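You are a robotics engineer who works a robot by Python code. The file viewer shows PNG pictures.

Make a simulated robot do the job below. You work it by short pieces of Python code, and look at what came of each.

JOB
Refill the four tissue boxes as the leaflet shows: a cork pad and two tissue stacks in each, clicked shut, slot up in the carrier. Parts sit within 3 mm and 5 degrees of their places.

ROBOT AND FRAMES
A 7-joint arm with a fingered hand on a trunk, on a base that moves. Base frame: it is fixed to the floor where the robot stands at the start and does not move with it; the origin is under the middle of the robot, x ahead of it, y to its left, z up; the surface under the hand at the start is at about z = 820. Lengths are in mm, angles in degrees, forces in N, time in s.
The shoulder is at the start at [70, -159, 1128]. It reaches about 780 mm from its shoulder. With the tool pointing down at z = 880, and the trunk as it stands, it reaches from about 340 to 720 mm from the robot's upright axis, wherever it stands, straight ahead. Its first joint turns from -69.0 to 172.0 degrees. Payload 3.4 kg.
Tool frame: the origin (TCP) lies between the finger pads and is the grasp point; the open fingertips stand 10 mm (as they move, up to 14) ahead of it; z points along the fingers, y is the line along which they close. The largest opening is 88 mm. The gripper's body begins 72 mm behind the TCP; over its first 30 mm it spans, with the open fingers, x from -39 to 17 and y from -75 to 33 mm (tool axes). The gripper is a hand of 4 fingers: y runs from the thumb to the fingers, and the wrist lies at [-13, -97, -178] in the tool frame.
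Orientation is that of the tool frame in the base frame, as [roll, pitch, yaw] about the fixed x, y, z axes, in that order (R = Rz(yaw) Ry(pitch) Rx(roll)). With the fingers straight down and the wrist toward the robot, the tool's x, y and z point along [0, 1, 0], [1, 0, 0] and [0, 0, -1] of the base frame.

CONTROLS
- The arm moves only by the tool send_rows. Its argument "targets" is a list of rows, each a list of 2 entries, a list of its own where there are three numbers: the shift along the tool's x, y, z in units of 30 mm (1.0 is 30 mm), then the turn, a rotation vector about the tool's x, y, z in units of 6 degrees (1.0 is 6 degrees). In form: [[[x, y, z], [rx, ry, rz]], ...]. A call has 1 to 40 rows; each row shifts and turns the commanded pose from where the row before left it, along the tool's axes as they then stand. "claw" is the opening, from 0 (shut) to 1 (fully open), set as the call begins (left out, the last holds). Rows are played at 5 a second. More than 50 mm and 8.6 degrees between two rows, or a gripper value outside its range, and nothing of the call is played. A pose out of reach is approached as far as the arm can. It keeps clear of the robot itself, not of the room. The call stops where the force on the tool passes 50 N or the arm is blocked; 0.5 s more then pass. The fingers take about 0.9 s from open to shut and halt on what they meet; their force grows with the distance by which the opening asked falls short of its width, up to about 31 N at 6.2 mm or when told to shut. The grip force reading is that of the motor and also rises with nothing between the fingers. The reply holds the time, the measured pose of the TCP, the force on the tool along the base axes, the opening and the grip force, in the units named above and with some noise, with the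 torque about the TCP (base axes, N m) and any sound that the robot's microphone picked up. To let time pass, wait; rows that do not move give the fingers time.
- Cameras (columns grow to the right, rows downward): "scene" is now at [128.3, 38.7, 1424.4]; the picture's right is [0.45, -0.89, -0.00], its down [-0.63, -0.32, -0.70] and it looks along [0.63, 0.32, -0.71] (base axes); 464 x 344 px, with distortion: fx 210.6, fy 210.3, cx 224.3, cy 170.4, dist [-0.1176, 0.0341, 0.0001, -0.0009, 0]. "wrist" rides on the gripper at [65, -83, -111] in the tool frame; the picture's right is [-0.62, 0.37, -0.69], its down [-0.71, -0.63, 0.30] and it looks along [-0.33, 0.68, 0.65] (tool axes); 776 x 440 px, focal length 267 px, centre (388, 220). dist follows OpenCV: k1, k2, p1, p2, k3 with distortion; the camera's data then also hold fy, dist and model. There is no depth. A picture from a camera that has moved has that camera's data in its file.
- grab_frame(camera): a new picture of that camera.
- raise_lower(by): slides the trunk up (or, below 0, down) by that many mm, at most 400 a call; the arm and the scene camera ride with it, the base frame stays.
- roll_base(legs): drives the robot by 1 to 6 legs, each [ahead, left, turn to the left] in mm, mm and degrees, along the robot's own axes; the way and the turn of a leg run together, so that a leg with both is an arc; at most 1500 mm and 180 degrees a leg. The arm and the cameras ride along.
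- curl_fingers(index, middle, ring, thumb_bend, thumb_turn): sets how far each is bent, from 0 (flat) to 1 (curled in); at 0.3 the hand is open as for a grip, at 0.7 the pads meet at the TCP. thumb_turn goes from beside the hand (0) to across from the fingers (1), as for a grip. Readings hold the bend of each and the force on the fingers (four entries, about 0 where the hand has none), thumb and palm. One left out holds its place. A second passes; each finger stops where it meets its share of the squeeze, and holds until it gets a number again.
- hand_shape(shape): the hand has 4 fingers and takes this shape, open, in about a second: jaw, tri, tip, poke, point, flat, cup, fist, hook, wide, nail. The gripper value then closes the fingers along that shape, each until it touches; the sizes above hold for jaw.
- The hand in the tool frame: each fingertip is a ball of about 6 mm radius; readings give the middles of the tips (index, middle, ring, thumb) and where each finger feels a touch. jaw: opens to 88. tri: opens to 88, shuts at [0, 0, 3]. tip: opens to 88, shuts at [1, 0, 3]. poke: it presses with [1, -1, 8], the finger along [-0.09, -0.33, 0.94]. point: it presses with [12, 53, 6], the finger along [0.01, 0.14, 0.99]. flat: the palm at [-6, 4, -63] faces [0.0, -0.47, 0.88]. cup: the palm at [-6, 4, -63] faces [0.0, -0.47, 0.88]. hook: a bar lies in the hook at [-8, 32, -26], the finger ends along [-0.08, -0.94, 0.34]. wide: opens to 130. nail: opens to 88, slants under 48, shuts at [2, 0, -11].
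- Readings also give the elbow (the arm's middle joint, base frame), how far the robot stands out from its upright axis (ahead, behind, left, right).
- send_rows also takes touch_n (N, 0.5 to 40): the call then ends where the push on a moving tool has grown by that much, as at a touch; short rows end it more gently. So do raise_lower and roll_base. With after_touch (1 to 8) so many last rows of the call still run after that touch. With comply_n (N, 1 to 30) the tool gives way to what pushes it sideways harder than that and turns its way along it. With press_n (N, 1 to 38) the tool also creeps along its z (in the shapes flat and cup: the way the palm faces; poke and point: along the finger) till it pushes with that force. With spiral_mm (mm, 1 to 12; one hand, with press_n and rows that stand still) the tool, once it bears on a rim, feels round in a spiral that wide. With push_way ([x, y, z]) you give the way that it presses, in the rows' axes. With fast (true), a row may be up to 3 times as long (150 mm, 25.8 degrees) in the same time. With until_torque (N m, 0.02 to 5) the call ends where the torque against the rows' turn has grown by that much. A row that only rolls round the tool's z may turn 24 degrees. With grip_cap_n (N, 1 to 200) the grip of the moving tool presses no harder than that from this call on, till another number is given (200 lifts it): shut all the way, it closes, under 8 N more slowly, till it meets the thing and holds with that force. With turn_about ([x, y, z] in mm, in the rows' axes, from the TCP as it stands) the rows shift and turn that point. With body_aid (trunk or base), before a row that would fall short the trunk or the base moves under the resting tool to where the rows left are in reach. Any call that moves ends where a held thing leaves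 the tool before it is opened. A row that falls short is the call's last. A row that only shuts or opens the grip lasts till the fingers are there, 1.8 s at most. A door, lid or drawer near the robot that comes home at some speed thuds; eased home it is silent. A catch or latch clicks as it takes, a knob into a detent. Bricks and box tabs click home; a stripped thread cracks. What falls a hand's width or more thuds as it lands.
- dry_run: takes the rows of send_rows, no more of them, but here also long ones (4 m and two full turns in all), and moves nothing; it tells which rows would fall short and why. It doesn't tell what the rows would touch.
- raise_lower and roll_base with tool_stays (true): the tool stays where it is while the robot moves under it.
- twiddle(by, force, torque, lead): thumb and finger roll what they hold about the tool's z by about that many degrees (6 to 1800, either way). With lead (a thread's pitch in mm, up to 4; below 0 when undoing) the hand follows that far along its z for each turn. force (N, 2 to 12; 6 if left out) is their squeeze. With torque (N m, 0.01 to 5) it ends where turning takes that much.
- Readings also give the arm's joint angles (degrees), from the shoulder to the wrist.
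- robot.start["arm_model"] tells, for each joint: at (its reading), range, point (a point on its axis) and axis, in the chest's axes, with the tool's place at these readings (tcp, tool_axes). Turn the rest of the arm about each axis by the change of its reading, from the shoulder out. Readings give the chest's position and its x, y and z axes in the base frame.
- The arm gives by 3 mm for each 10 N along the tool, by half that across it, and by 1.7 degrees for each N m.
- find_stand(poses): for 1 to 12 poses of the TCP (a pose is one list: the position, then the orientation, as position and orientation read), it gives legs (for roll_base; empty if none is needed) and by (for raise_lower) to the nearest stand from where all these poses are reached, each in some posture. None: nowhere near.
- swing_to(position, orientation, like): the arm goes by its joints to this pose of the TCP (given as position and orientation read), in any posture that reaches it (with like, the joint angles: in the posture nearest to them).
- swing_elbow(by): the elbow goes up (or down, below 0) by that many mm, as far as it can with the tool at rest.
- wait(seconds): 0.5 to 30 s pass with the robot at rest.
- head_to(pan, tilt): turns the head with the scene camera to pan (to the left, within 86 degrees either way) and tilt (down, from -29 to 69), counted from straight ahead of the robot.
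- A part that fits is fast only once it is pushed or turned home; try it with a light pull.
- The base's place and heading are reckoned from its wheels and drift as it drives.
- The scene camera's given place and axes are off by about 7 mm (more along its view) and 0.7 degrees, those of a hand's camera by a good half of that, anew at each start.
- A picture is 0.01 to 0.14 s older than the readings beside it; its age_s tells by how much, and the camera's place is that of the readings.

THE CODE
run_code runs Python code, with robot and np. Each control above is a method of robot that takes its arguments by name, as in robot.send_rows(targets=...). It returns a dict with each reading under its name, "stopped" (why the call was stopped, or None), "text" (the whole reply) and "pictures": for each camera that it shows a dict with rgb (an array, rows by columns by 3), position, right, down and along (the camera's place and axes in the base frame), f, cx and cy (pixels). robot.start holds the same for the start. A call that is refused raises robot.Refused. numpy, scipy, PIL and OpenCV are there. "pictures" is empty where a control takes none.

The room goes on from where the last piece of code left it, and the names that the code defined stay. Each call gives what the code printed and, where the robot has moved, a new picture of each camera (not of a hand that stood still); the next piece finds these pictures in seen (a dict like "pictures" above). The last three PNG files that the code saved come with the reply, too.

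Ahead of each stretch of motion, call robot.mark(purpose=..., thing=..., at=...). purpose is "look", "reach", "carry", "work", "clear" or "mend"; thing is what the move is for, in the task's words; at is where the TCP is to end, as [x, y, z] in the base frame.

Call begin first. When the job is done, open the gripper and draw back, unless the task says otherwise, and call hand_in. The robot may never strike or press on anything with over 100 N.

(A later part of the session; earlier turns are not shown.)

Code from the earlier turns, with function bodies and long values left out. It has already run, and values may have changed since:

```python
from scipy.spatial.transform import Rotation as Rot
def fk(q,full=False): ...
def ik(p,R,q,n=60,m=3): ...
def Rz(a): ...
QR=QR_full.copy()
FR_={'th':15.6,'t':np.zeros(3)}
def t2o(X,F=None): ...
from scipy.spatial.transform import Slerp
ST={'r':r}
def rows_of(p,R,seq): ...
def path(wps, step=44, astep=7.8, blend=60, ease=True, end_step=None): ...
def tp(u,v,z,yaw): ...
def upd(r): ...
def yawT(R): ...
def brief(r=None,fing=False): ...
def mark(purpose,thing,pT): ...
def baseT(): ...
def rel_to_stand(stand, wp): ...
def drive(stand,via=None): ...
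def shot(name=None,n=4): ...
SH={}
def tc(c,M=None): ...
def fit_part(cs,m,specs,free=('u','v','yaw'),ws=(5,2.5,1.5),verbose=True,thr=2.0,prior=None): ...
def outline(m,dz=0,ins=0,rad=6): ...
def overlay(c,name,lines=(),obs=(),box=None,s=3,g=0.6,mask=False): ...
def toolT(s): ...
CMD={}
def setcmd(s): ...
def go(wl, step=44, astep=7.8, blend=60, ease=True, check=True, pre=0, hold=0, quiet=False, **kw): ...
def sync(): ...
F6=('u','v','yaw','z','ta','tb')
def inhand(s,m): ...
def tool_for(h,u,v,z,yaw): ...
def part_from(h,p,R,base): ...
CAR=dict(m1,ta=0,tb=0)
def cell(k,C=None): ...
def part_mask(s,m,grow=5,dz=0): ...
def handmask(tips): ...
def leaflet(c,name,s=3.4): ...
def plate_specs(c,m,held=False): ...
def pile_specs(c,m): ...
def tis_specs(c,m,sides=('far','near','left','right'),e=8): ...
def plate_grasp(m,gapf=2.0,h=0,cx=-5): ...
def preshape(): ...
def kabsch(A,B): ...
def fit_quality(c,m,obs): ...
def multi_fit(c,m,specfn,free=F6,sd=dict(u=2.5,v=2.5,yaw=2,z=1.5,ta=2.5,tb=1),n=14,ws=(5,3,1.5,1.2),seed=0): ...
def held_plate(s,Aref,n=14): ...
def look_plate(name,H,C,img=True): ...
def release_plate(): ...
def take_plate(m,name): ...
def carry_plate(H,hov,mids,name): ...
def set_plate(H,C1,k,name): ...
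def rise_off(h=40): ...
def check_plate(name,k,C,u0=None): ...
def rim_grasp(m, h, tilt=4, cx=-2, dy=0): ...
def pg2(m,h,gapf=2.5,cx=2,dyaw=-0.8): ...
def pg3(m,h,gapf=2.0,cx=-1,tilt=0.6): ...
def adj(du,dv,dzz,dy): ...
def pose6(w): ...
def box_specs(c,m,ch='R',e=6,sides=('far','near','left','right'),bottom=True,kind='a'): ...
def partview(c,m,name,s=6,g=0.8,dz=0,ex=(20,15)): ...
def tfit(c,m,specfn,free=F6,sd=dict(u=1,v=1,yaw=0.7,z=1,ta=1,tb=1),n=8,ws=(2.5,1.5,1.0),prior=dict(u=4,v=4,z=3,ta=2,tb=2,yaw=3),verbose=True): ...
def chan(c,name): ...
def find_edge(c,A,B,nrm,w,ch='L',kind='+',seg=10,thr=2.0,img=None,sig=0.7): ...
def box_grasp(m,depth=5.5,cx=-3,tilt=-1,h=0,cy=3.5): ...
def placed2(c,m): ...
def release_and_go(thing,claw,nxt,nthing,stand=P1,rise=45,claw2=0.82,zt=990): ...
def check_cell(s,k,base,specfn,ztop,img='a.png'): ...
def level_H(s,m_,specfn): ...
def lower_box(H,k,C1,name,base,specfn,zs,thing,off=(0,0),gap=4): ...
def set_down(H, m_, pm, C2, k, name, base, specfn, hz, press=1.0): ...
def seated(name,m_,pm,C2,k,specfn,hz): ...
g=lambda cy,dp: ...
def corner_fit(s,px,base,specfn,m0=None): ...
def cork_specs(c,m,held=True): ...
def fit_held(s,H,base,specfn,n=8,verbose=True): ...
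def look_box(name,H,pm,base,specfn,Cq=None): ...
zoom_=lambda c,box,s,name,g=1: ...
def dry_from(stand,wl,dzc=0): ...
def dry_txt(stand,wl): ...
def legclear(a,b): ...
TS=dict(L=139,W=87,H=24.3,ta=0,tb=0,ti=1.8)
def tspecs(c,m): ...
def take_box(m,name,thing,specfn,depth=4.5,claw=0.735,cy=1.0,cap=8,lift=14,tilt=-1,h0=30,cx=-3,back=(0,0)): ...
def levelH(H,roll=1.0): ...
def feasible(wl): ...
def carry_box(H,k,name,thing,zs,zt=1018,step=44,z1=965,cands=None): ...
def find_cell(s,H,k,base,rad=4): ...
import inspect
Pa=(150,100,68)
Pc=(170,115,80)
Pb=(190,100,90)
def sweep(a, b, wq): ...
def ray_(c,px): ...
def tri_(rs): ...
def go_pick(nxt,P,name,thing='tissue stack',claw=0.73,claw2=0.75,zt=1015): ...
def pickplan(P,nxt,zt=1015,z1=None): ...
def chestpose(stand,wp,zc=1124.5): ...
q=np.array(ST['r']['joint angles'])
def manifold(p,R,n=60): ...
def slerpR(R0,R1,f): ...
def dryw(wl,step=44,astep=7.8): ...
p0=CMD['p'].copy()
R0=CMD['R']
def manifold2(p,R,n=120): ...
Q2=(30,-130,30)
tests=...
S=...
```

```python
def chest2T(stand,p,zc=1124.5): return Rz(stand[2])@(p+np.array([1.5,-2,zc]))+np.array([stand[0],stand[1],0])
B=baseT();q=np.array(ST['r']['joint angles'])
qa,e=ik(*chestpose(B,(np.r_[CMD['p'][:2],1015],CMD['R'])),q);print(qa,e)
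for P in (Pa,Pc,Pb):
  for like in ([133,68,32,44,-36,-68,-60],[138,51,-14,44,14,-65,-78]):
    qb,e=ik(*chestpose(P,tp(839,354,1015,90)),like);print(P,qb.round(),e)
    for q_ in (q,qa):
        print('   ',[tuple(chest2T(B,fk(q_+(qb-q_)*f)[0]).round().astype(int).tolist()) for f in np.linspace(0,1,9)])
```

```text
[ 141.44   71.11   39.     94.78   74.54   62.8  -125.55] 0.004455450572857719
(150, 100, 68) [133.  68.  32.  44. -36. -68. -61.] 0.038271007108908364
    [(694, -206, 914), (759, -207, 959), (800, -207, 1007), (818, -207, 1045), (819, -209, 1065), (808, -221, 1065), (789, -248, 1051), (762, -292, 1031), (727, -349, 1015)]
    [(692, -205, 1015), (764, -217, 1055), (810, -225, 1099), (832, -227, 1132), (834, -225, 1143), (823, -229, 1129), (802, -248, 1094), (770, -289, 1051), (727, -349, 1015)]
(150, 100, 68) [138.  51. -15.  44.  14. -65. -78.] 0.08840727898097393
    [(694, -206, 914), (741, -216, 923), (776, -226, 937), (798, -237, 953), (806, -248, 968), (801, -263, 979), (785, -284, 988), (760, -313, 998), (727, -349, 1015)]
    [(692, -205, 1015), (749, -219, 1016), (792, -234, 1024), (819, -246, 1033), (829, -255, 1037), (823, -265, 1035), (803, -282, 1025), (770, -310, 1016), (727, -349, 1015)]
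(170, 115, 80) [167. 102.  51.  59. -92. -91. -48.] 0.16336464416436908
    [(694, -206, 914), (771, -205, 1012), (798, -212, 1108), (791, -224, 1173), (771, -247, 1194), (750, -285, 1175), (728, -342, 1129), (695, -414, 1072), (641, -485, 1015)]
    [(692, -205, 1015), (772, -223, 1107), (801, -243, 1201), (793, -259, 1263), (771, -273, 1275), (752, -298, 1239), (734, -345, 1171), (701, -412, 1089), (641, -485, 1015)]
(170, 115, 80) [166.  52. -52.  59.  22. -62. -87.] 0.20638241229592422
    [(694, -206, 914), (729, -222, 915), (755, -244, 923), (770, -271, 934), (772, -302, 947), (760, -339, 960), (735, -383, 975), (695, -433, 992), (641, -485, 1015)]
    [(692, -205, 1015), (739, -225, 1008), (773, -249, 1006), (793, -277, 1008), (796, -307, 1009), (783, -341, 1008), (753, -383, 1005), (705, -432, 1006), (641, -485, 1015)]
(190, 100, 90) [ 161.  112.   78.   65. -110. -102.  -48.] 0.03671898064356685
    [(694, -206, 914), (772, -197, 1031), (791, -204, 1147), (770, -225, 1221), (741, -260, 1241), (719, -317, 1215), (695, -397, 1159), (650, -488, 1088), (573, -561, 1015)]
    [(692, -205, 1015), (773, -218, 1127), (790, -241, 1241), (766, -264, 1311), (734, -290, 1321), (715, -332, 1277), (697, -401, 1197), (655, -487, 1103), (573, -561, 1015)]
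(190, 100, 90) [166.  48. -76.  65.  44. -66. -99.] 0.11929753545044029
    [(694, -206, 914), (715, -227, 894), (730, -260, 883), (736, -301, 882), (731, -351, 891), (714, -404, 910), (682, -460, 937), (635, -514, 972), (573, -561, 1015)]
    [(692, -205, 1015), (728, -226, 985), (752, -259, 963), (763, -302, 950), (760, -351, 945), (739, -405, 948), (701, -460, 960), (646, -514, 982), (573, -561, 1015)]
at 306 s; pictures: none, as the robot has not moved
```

```python
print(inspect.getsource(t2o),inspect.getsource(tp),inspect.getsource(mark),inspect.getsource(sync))
def swing(w,like):
    R=Rz(FR_['th'])@w[1];e=Rot.from_matrix(R).as_euler('xyz',degrees=True)
    r=upd(robot.swing_to(position=[float(x) for x in t2o(w[0])],orientation=[float(x) for x in e],like=[float(x) for x in like]));sync();brief(r);print(r['joint angles'],r['elbow']);return r
nxt=(839,354,921,90)
mark('reach','tissue stack',tp(*nxt)[0])
r=go([(CMD['p']+[0,0,50],CMD['R'])],step=30,claw=0.75)
w=rel_to_stand(Pa,tp(839,354,1015,90))
r=swing(w,[133,68,32,44,-36,-68,-60])
```

```text
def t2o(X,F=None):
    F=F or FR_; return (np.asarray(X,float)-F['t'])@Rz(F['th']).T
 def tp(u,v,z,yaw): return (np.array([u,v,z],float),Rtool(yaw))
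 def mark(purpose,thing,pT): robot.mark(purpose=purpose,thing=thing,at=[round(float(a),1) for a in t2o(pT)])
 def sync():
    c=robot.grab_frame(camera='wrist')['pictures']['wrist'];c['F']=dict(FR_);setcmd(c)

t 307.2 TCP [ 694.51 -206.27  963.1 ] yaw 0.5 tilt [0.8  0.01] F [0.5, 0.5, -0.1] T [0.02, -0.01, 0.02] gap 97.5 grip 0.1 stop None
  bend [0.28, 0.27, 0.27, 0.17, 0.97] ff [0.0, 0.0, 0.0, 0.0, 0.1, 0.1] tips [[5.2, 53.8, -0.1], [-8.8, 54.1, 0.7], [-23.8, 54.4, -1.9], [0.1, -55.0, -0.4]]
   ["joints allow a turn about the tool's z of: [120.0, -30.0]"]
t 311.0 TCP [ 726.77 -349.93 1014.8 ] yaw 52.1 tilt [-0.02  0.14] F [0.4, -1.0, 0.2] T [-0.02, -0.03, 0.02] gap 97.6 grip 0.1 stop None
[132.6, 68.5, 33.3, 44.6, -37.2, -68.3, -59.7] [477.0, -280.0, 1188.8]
at 311 s; pictures: scene, wrist
```

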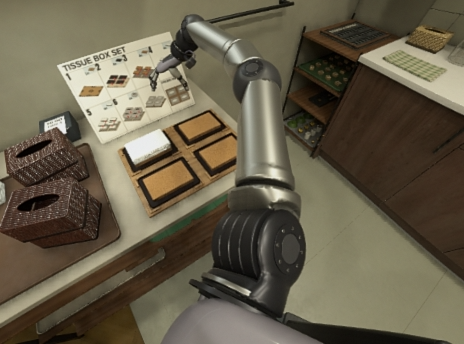

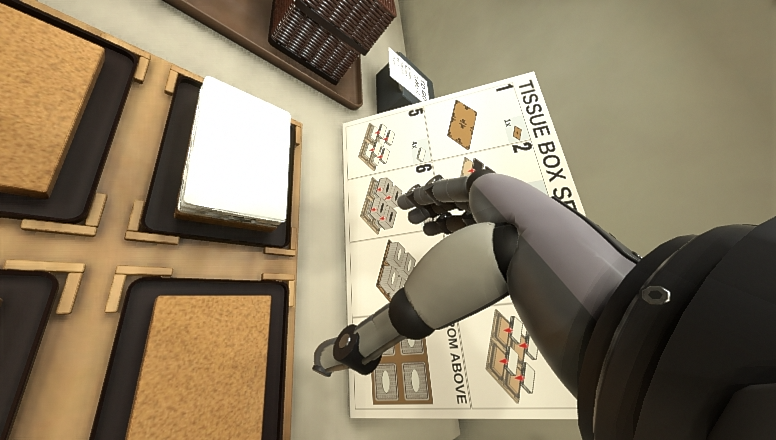

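```python
def find_pick(nxt,P,name):
    r=drive(P)
    s=shot(name);setcmd(s);c=tc(s)
    m,obs=tfit(c,dict(TS,u=nxt[0],v=nxt[1],z=nxt[2],yaw=nxt[3]),tspecs,free=('u','v','yaw'),n=30,sd=dict(u=5,v=5,yaw=2),ws=(4,2,1.2),prior=dict(u=10,v=10,yaw=5))
    overlay(c,'a.png',[outline(m,rad=2),outline(m,24.4,rad=2)],obs,s=4,g=1.2)
    return m
s=shot('t1h')
m=find_pick(nxt,Pa,'t2a')
```

```text
base [149.49 101.44  67.3 ] stop None
t 313.5 TCP [ 844.36  350.86 1014.4 ] yaw 89.3 tilt [-0.1  0.1] F [0.4, 0.4, -0.4] T [0.0, 0.01, 0.02] gap 97.6 grip 0.0 stop None
{'L': 139.3, 'W': 87.4, 'H': 24.4, 'ta': 0, 'tb': 0, 'ti': 1.0, 'u': 830.53, 'v': 360.82, 'z': 921, 'yaw': 91.41}
    far/- n11 0.16±0.18 | near/- n6 0.26±0.68 | near/f n10 -0.45±0.59 | left/- n7 -0.03±0.21 | right/- n2 -0.04±0.08
   inliers 31
at 314 s; pictures: scene, wrist, a.png
```

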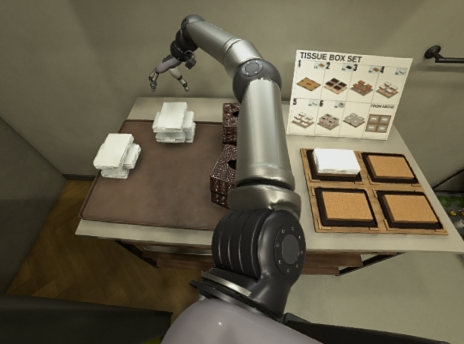

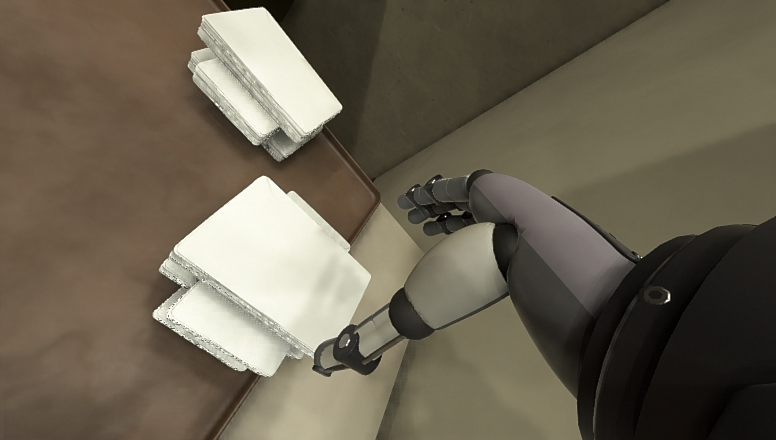

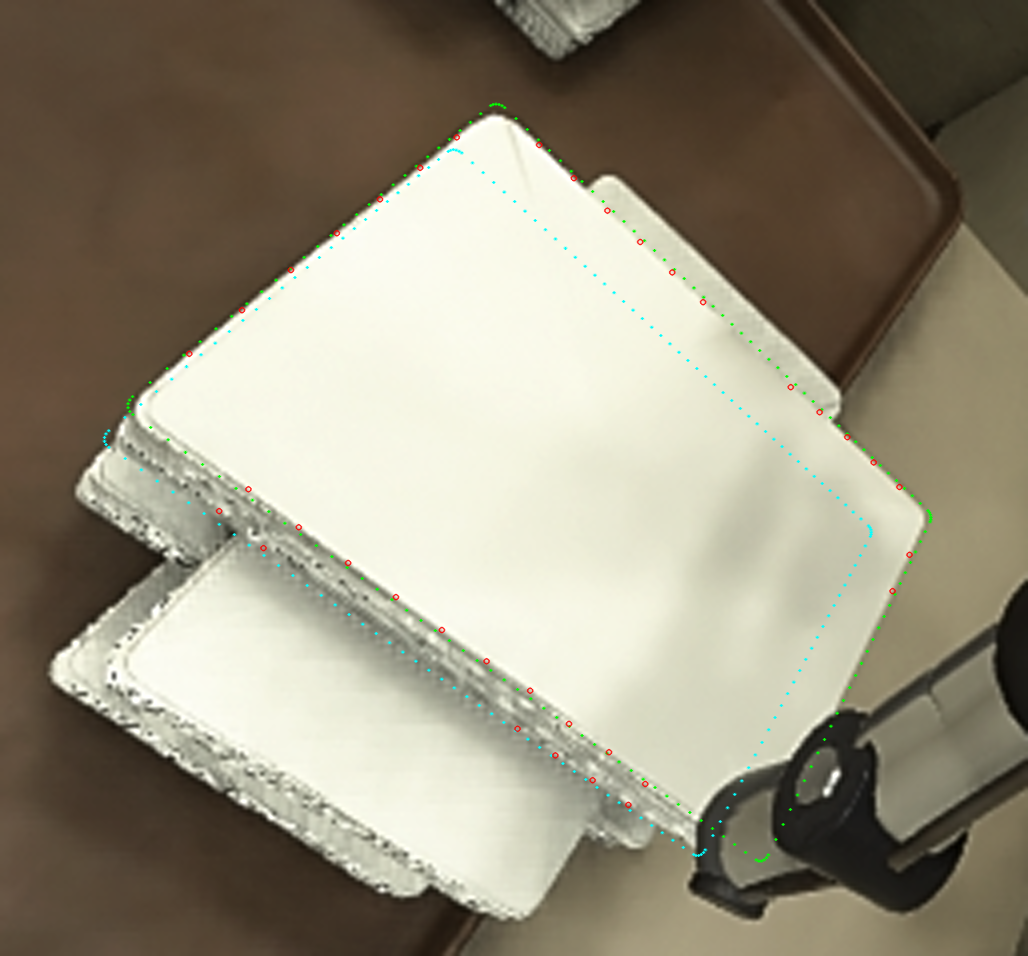

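```python
_fit_held0=fit_held
def fit_held(s,H,base,specfn,n=8,verbose=True):
    if specfn is not tspecs: return _fit_held0(s,H,base,specfn,n,verbose)
    c=tc(s);m0=part_from(H,*toolT(s),base)
    m_,obs=fit_part(c,m0,tspecs(c,m0),free=('u','v','yaw','z'),ws=(6,4,2,1.5),prior=dict(u=5,v=5,z=0.4,yaw=3),verbose=verbose)
    return m_,obs,c
H,m_=take_box(m,'t2','tissue stack',tspecs,depth=6,claw=0.75,cy=1.5)
```

```text
t 315.2 TCP [827.18 358.87 914.6 ] yaw 91.0 tilt [-0.22  1.  ] F [0.7, -0.3, 0.3] T [0.01, 0.01, 0.0] gap 97.6 grip 0.0 stop None
  bend [0.28, 0.27, 0.27, 0.17, 0.97] ff [0.0, 0.0, 0.0, 0.0, 0.0, 0.0] tips [[5.2, 53.8, -0.1], [-8.8, 54.1, 0.7], [-23.8, 54.4, -1.9], [0.1, -55.0, -0.4]]
   ["joints allow a turn about the tool's z of: [160.0, -20.0]"]
{'L': 139.3, 'W': 87.4, 'H': 24.4, 'ta': 0, 'tb': 0, 'ti': 1.0, 'u': 830.99, 'v': 360.65, 'z': 922.35, 'yaw': 91.36}
    far/- n4 -0.05±0.02 | near/- n8 0.28±0.49 | near/f n5 -1.49±0.42 | left/- n7 -0.02±0.22 | right/- n2 0.11±0.02
   inliers 18
[[ 51.47   8.32  -5.34]
 [ 51.72  -5.68  -6.21]
 [ 51.91 -20.7   -3.69]
 [-57.34   3.71  -6.83]]
t 316.5 TCP [826.87 358.13 915.1 ] yaw 91.0 tilt [-0.32  0.99] F [0.7, -1.2, 1.4] T [0.02, 0.03, 0.02] gap 81.2 grip 7.9 stop None
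  bend [0.3, 0.33, 0.34, 0.35, 0.97] ff [4.5, 1.9, 2.4, 0.0, 8.9, 0.0] tips [[5.0, 49.1, 1.9], [-9.8, 47.0, 4.1], [-23.5, 47.1, 0.1], [1.4, -50.6, 0.9]]
   ['mean force: [-0.29, 0.17, 0.93]', 'touch: [[5.2, 43.0, -4.7], [-9.3, 41.7, 3.1], [-23.7, 43.0, 0.3], [0.9, -44.9, -6.3]]', "joints allow a turn about the tool's z of: [160.0, -20.0]"]
t 317.9 TCP [826.25 358.51 929.7 ] yaw 91.0 tilt [-0.22  0.9 ] F [1.2, -0.6, -1.2] T [0.02, -0.01, 0.01] gap 81.1 grip 7.9 stop None
  bend [0.29, 0.32, 0.33, 0.36, 0.97] ff [4.7, 2.7, 2.8, 0.0, 10.3, 0.0] tips [[5.4, 49.0, 1.7], [-9.0, 47.8, 3.1], [-23.3, 46.6, 0.1], [1.4, -49.8, 0.8]]
   ['mean force: [0.36, -0.27, -0.25]', 'touch: [[4.7, 43.9, -5.6], [-8.6, 44.2, 2.0], [-23.2, 43.8, 0.3], [1.3, -44.1, -6.0]]', "joints allow a turn about the tool's z of: [160.0, -20.0]"]
{'L': 139.3, 'W': 87.4, 'H': 24.4, 'ta': np.float64(0.35), 'tb': np.float64(0.08), 'ti': 1.0, 'u': 830.67, 'v': 360.41, 'z': 934.63, 'yaw': 90.77}
    far/- n4 -0.02±0.18 | near/- n8 0.10±0.35 | near/f n5 -2.53±0.91 | left/- n7 -0.06±0.26
[-3.32  1.5  -4.79] [ 1.   -0.    0.36] [[ 47.55   9.02  -5.66]
 [ 46.46  -5.39  -7.08]
 [ 45.3  -19.7   -4.1 ]
 [-51.22   4.41  -6.48]]
at 318 s; pictures: scene, wrist, a.png
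```

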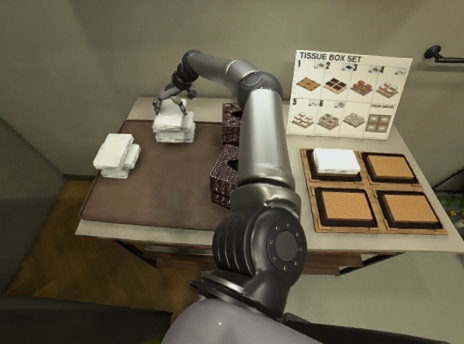

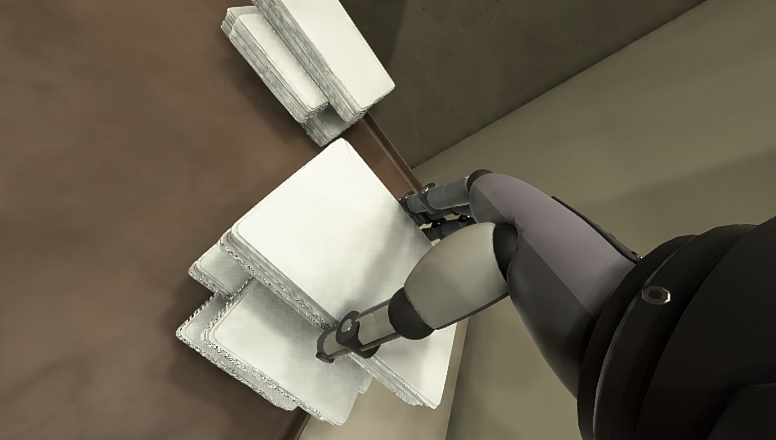

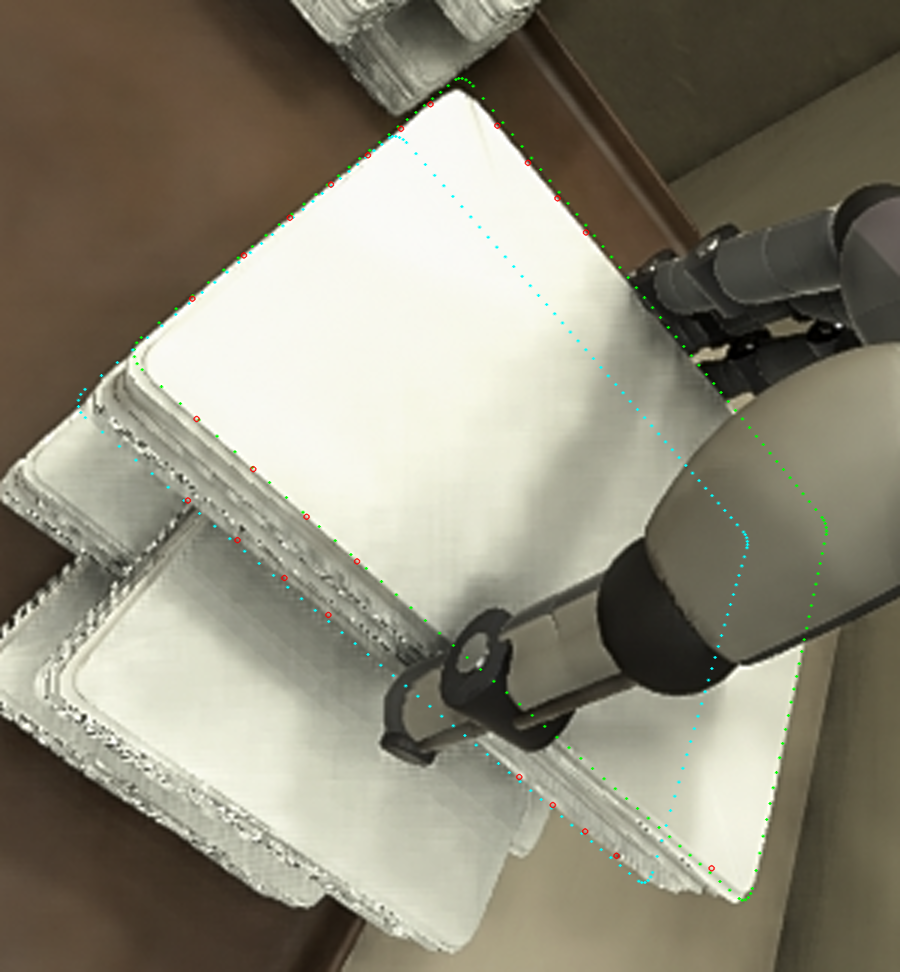

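```python
H=levelH((np.array([-3.3,0.8,-6.3]),H[1]))
s=carry_box(H,'FR','t2d','tissue stack',874)
print(s['r']['joint angles'])
C1=find_cell(s,H,'FR',TS)
```

```text
(30, -130, 30) [ 847.05  272.88 1011.69] 37.107790255460415
t 320.3 TCP [ 847.05  271.62 1011.8 ] yaw 37.1 tilt [1.16 0.62] F [0.2, -0.2, -0.9] T [-0.01, 0.02, -0.01] gap 81.4 grip 7.9 stop None
  bend [0.3, 0.33, 0.33, 0.34, 0.97] ff [4.4, 1.8, 1.7, 0.0, 8.1, 0.0] tips [[4.3, 49.0, 2.0], [-8.9, 46.6, 3.6], [-23.8, 47.1, -0.2], [1.3, -51.1, 0.4]]
   ['touch: [[4.3, 43.5, -3.6], [-8.8, 41.7, 4.1], [-23.9, 41.8, -0.8], [0.7, -44.5, -5.7]]', "joints allow a turn about the tool's z of: [120.0, -70.0]"]
base [  38.62 -125.72   30.2 ] stop None
t 322.6 TCP [ 691.36 -410.55 1011.5 ] yaw -0.3 tilt [ 1.2  -0.31] F [1.0, 0.3, -0.2] T [0.03, 0.04, 0.0] gap 81.2 grip 8.3 stop None
   ['touch: [[4.5, 44.8, -3.7], [-9.3, 43.4, 3.4], [-24.4, 44.3, 0.0], [1.2, -43.8, -5.3]]']
[5.1, 2.9, 2.5, 0.0, 10.8, 0.0] [[5.0, 49.9, 2.0], [-8.7, 46.7, 3.0], [-23.8, 47.1, -0.2], [-0.2, -50.7, 0.5]] [0.29, 0.32, 0.33, 0.36, 0.97]
[146.8, 100.2, 54.6, 85.2, -111.7, -73.0, 15.9]
carrier 43 611.55 -309.54 -0.45
at 323 s; pictures: scene, wrist, b.png
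```

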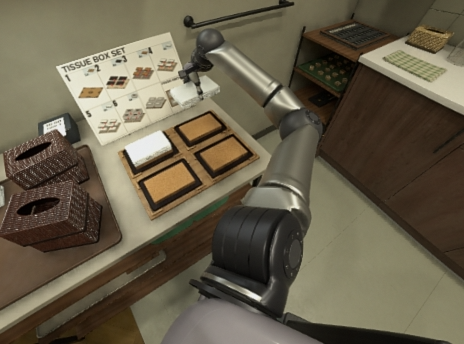

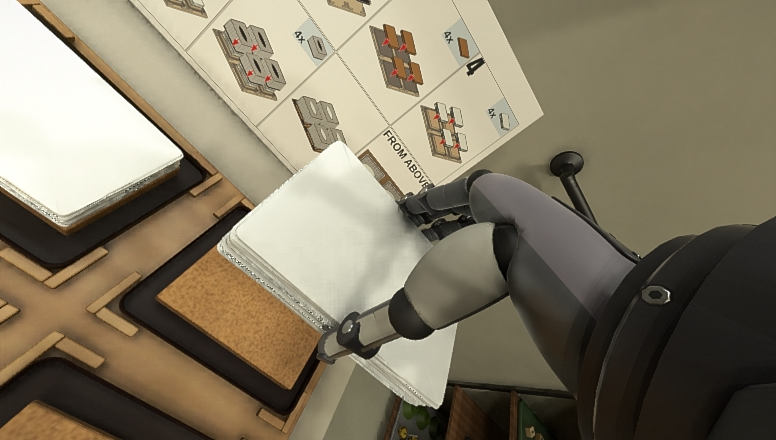

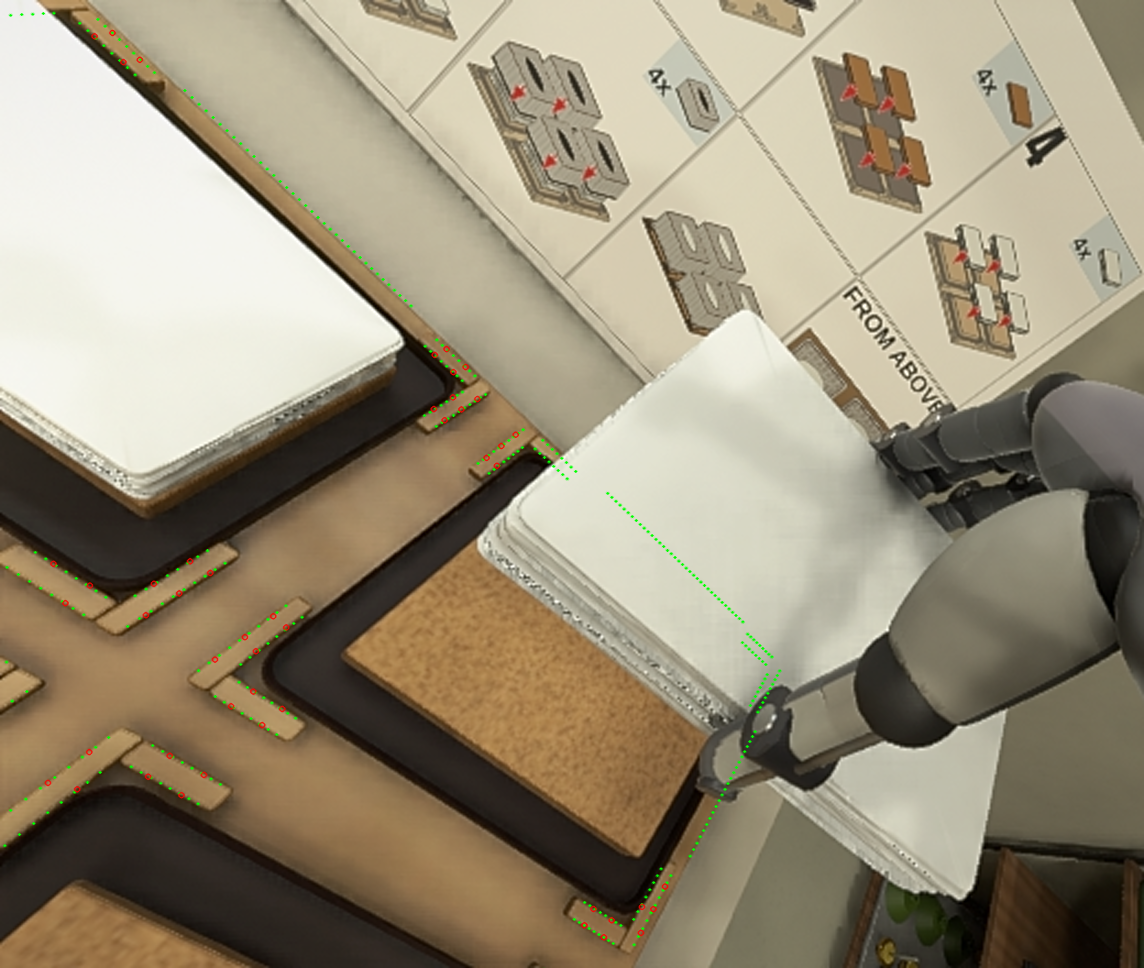

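```python
c=tc(s);m0=part_from(H,*toolT(s),TS)
for fr in (('u','v','yaw','z'),F6):
    mm,obs=fit_part(c,m0,tspecs(c,m0),free=fr,ws=(8,6,4,2,1.5),prior=dict(u=5,v=5,z=4,ta=3,tb=3,yaw=3));print(inhand(s,mm)[0])
overlay(c,'a.png',[outline(mm,rad=3),outline(mm,24.4,rad=3)],obs,box=(190,120,490,430),s=4,g=1.3)
```

```text
{'L': 139.3, 'W': 87.4, 'H': 24.4, 'ta': np.float64(-0.18), 'tb': np.float64(-0.17), 'ti': 1.0, 'u': 693.91, 'v': -413.08, 'z': 1014.4, 'yaw': 0.44}
    far/- n4 0.17±0.38 | near/- n9 0.20±0.31 | near/f n8 -0.68±0.55 | left/- n7 0.12±0.81
[-3.5   1.52 -2.93]
{'L': 139.3, 'W': 87.4, 'H': 24.4, 'ta': -3.21, 'tb': -1.14, 'ti': 1.0, 'u': 693.37, 'v': -413.14, 'z': 1015.89, 'yaw': -0.72}
    far/- n4 -0.06±0.12 | near/- n9 0.12±0.30 | near/f n8 -0.19±0.73 | left/- n7 -0.00±0.19 | right/- n2 0.16±0.26
[-3.56  1.01 -4.44]
at 323 s; pictures: a.png
```

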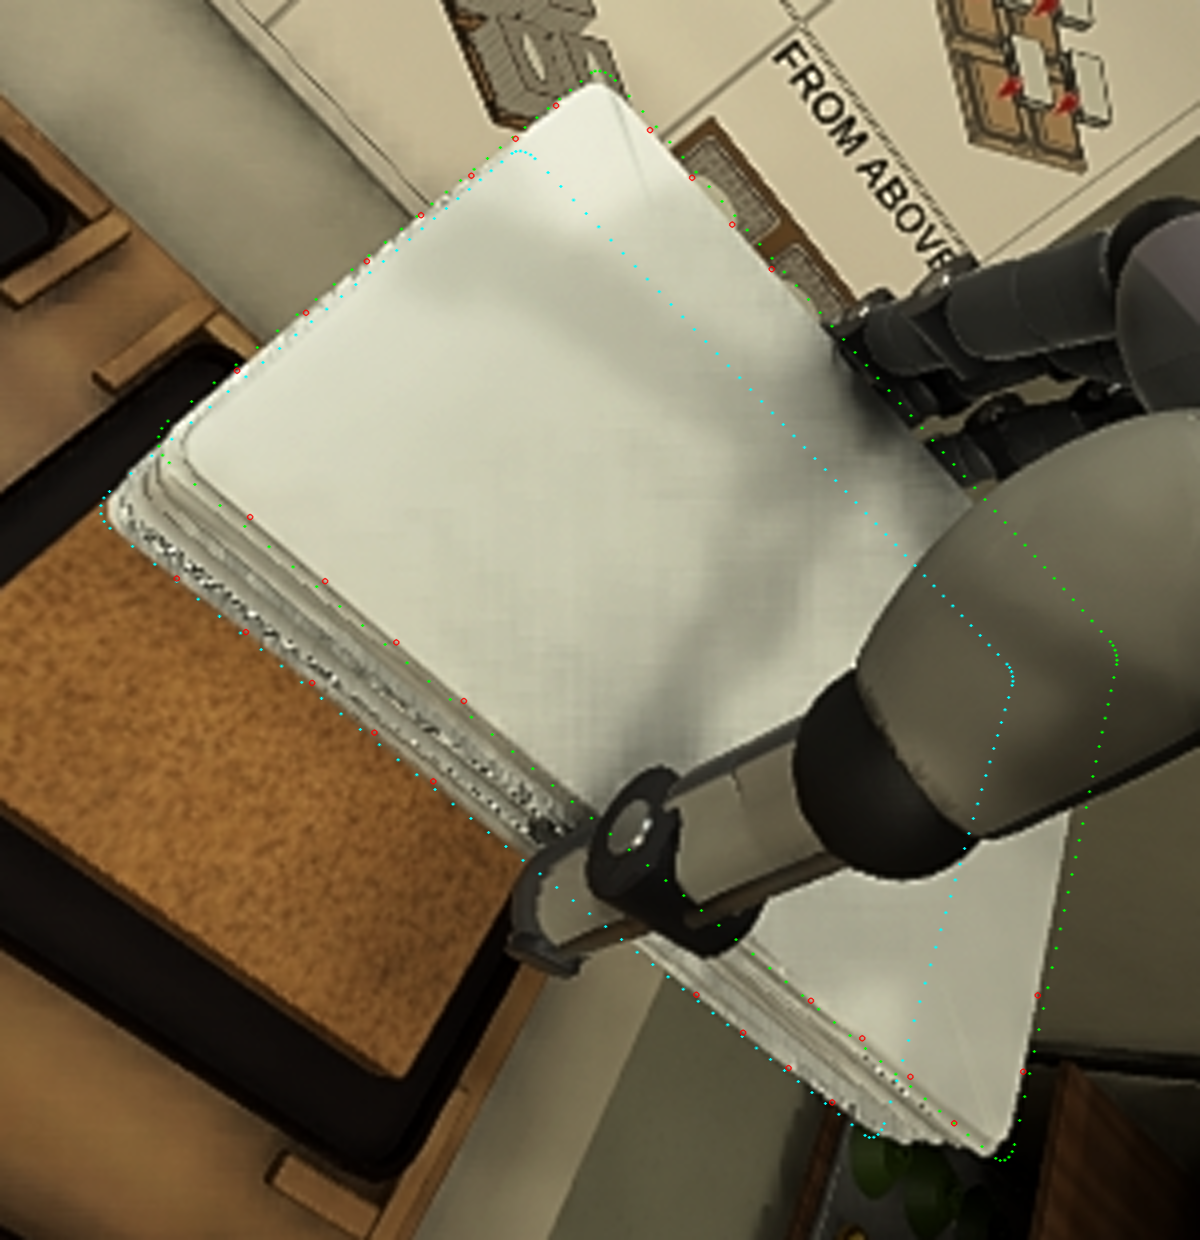

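```python
def fit_held(s,H,base,specfn,n=8,verbose=True):
    if specfn is not tspecs: return _fit_held0(s,H,base,specfn,n,verbose)
    c=tc(s);m0=part_from(H,*toolT(s),base);best=None
    for ta in (0,-2,-4,2):
        mi=dict(m0,ta=m0['ta']+ta)
        m_,obs=fit_part(c,mi,tspecs(c,mi),free=F6,ws=(6,4,2,1.5),prior=dict(u=5,v=5,z=1.5,ta=2,tb=1,yaw=3),verbose=False)
        q=fit_quality(c,m_,obs)+3*any(o[1][0]=='right' for o in obs)-0.3*(m_['z']-m0['z'])**2
        if best is None or q>best[0]: best=(q,m_,obs)
    m_,obs=fit_part(c,best[1],tspecs(c,best[1]),free=F6,ws=(1.5,),prior=dict(u=5,v=5,z=1.5,ta=2,tb=1,yaw=3),verbose=verbose)
    return m_,obs,c
H=(np.array([-3.5,1.0,-4.8]),H[1])
CAR.update(u=C1['u'],v=C1['v'],yaw=C1['yaw'])
H,m_,pm,C2=lower_box(H,'FR',C1,'t2e',TS,tspecs,874,'tissue stack',off=(0,0),gap=6)
print(H[0],cell('FR',C2),ST['r']['elbow'],ST['r']['joint angles'])
```

```text
t 324.4 TCP [ 688.68 -414.57  875.1 ] yaw -0.3 tilt [ 1.3  -0.21] F [-0.2, 0.3, -0.2] T [0.01, -0.02, 0.02] gap 81.4 grip 8.1 stop None
  bend [0.3, 0.33, 0.33, 0.36, 0.97] ff [3.7, 2.7, 2.1, 0.0, 8.6, 0.0] tips [[4.8, 49.3, 1.6], [-9.4, 47.3, 3.3], [-22.5, 46.8, 0.1], [0.2, -51.7, 0.3]]
   ['touch: [[5.9, 43.5, -2.8], [-9.6, 43.0, 4.0], [-23.0, 43.2, 0.9], [1.6, -44.8, -6.2]]', "joints allow a turn about the tool's z of: [120.0, -40.0]"]
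{'L': 139.3, 'W': 87.4, 'H': 24.4, 'ta': -3.83, 'tb': -0.85, 'ti': 1.0, 'u': 689.91, 'v': -416.17, 'z': 879.15, 'yaw': -0.82}
    far/- n4 -0.10±0.19 | near/- n9 0.12±0.26 | near/f n8 -0.26±0.69 | left/- n7 -0.01±0.21 | right/- n2 0.21±0.27
{'u': 611.84, 'v': -309.46, 'z': 836.68} n 31 mad 0.38
    {'ui': (6, 0.11), 'uo': (4, 0.5), 'vi': (9, 0.03), 'vo': (12, 0.22)}
{'L': 171.4, 'W': 126.9, 'H': 11, 'h': 7.9, 't': 2.3, 'b': 1.75, 'Hv': 9.2, 'u': 691.42, 'v': -415.49, 'z': 842.55, 'yaw': -0.42, 'ta': 0, 'tb': 0}
    near/- n14 -0.04±0.07 | right/- n1 0.03±0.00 | left/+ n7 -0.01±0.03 | near/+ n11 0.06±0.05
   inliers 33
[-3.61  0.46 -4.27] (np.float64(691.3393372298781), np.float64(-415.3515796250086), -0.4468298456617427) [416.6, -377.2, 1071.2] [139.7, 104.7, 39.5, 84.9, -114.0, -50.9, 20.7]
at 324 s; pictures: scene, wrist, a.png
```

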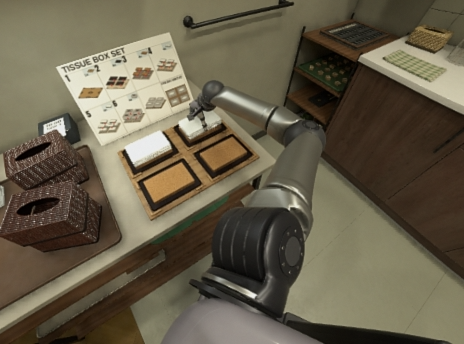

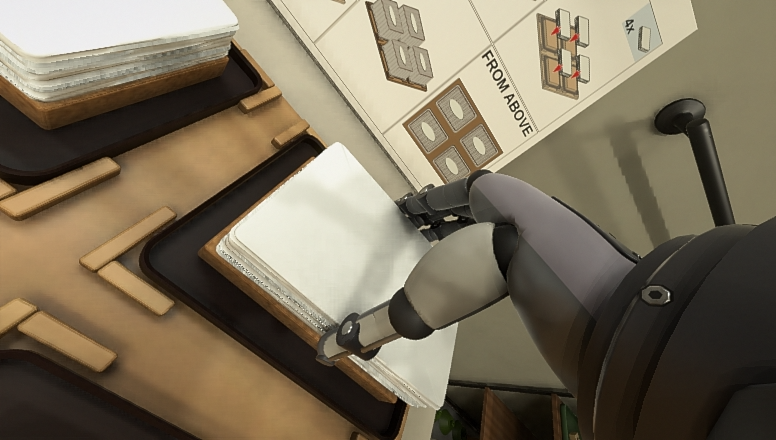

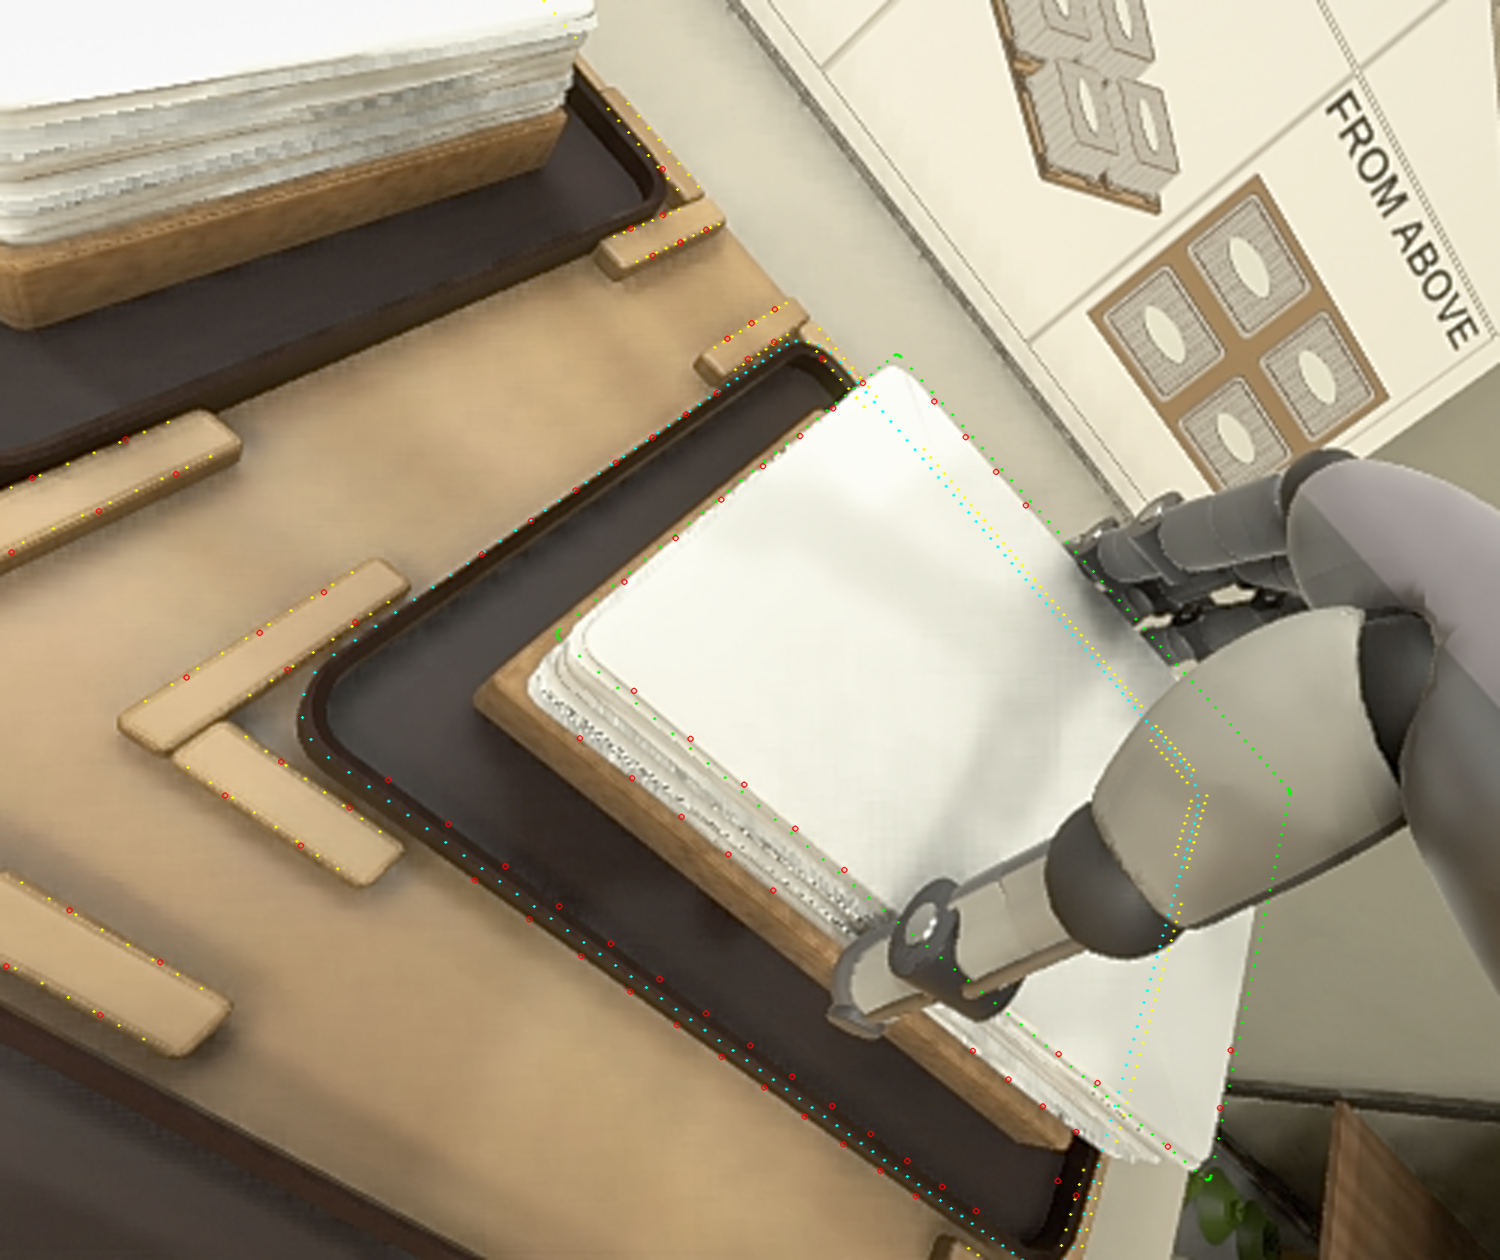

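```python
def set_tissue(m_,pm,C2,k,name,prev,hz,press=1.0):
    cu,cv,cy=cell(k,C2);u=0.5*(cu+pm['u']);v=0.5*(cv+pm['v']);zs=pm['z']+hz
    Hh=inhand(SH[prev],dict(m_,tb=0,ta=0.8*m_['ta']))
    print('aim',u,v,zs,'now',m_['u'],m_['v'],m_['z'])
    y=0.5*(pm['yaw']+cy)
    w1=tool_for(Hh,u,v,zs-press+0.5*(m_['z']-zs+press),y);w2=tool_for(Hh,u,v,zs-press,y)
    r=go([w1,w2],step=3,astep=2,blend=1,hold=2)
    return seated(name,dict(m_,u=u,v=v),pm,C2,k,tspecs,hz)
m_,pm,C2=set_tissue(m_,pm,C2,'FR','t2f','t2e',31.7)
```

```text
aim 691.3785133862674 -415.4193686905512 874.2505481405251 now 689.913046158585 -416.16870742842804 879.1456154090047
t 325.7 TCP [ 691.1  -412.96  869.5 ] yaw 0.2 tilt [1.28 2.9 ] F [-0.5, 0.2, 0.9] T [0.02, -0.05, 0.02] gap 81.1 grip 7.8 stop None
  bend [0.3, 0.33, 0.33, 0.36, 0.97] ff [3.9, 2.6, 1.7, 0.1, 8.6, 0.0] tips [[4.8, 49.3, 1.6], [-9.6, 47.2, 4.6], [-23.5, 47.5, 0.6], [0.2, -51.7, 0.3]]
   ['mean force: [-0.61, -0.62, 0.66]', 'touch: [[4.9, 42.6, -3.0], [-8.6, 42.8, 3.3], [-22.6, 43.2, -0.2], [1.9, -44.9, -6.1]]', "joints allow a turn about the tool's z of: [120.0, -40.0]"]
{'L': 171.4, 'W': 126.9, 'H': 11, 'h': 7.9, 't': 2.3, 'b': 1.75, 'Hv': 9.2, 'u': 690.71, 'v': -415.3, 'z': 842.09, 'yaw': -0.46, 'ta': 0, 'tb': 0}
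    near/- n13 -0.03±0.04 | right/- n1 -0.10±0.00 | right/+ n1 0.08±0.00 | left/+ n7 -0.00±0.05 | right/+ n1 0.03±0.00 | near/+ n11 0.05±0.05
   inliers 34
{'u': 611.14, 'v': -309.7, 'z': 837.29} n 24 mad 0.36
    {'ui': (4, 0.15), 'uo': (4, 0.74), 'vi': (4, 0.46), 'vo': (12, 0.2)}
{'L': 139.3, 'W': 87.4, 'H': 24.4, 'ta': 0, 'tb': 0, 'ti': 1.0, 'u': 691.37, 'v': -415.22, 'z': 874.24, 'yaw': 0.35}
    far/- n4 0.13±0.02 | near/- n9 0.28±0.26 | near/f n6 -0.88±0.25 | left/- n7 -0.05±0.27 | right/- n1 1.14±0.00
   inliers 20
part-plate 0.74 0.13 yaw 0.82 | part-cell 0.74 0.36
at 326 s; pictures: scene, wrist, a.png
```

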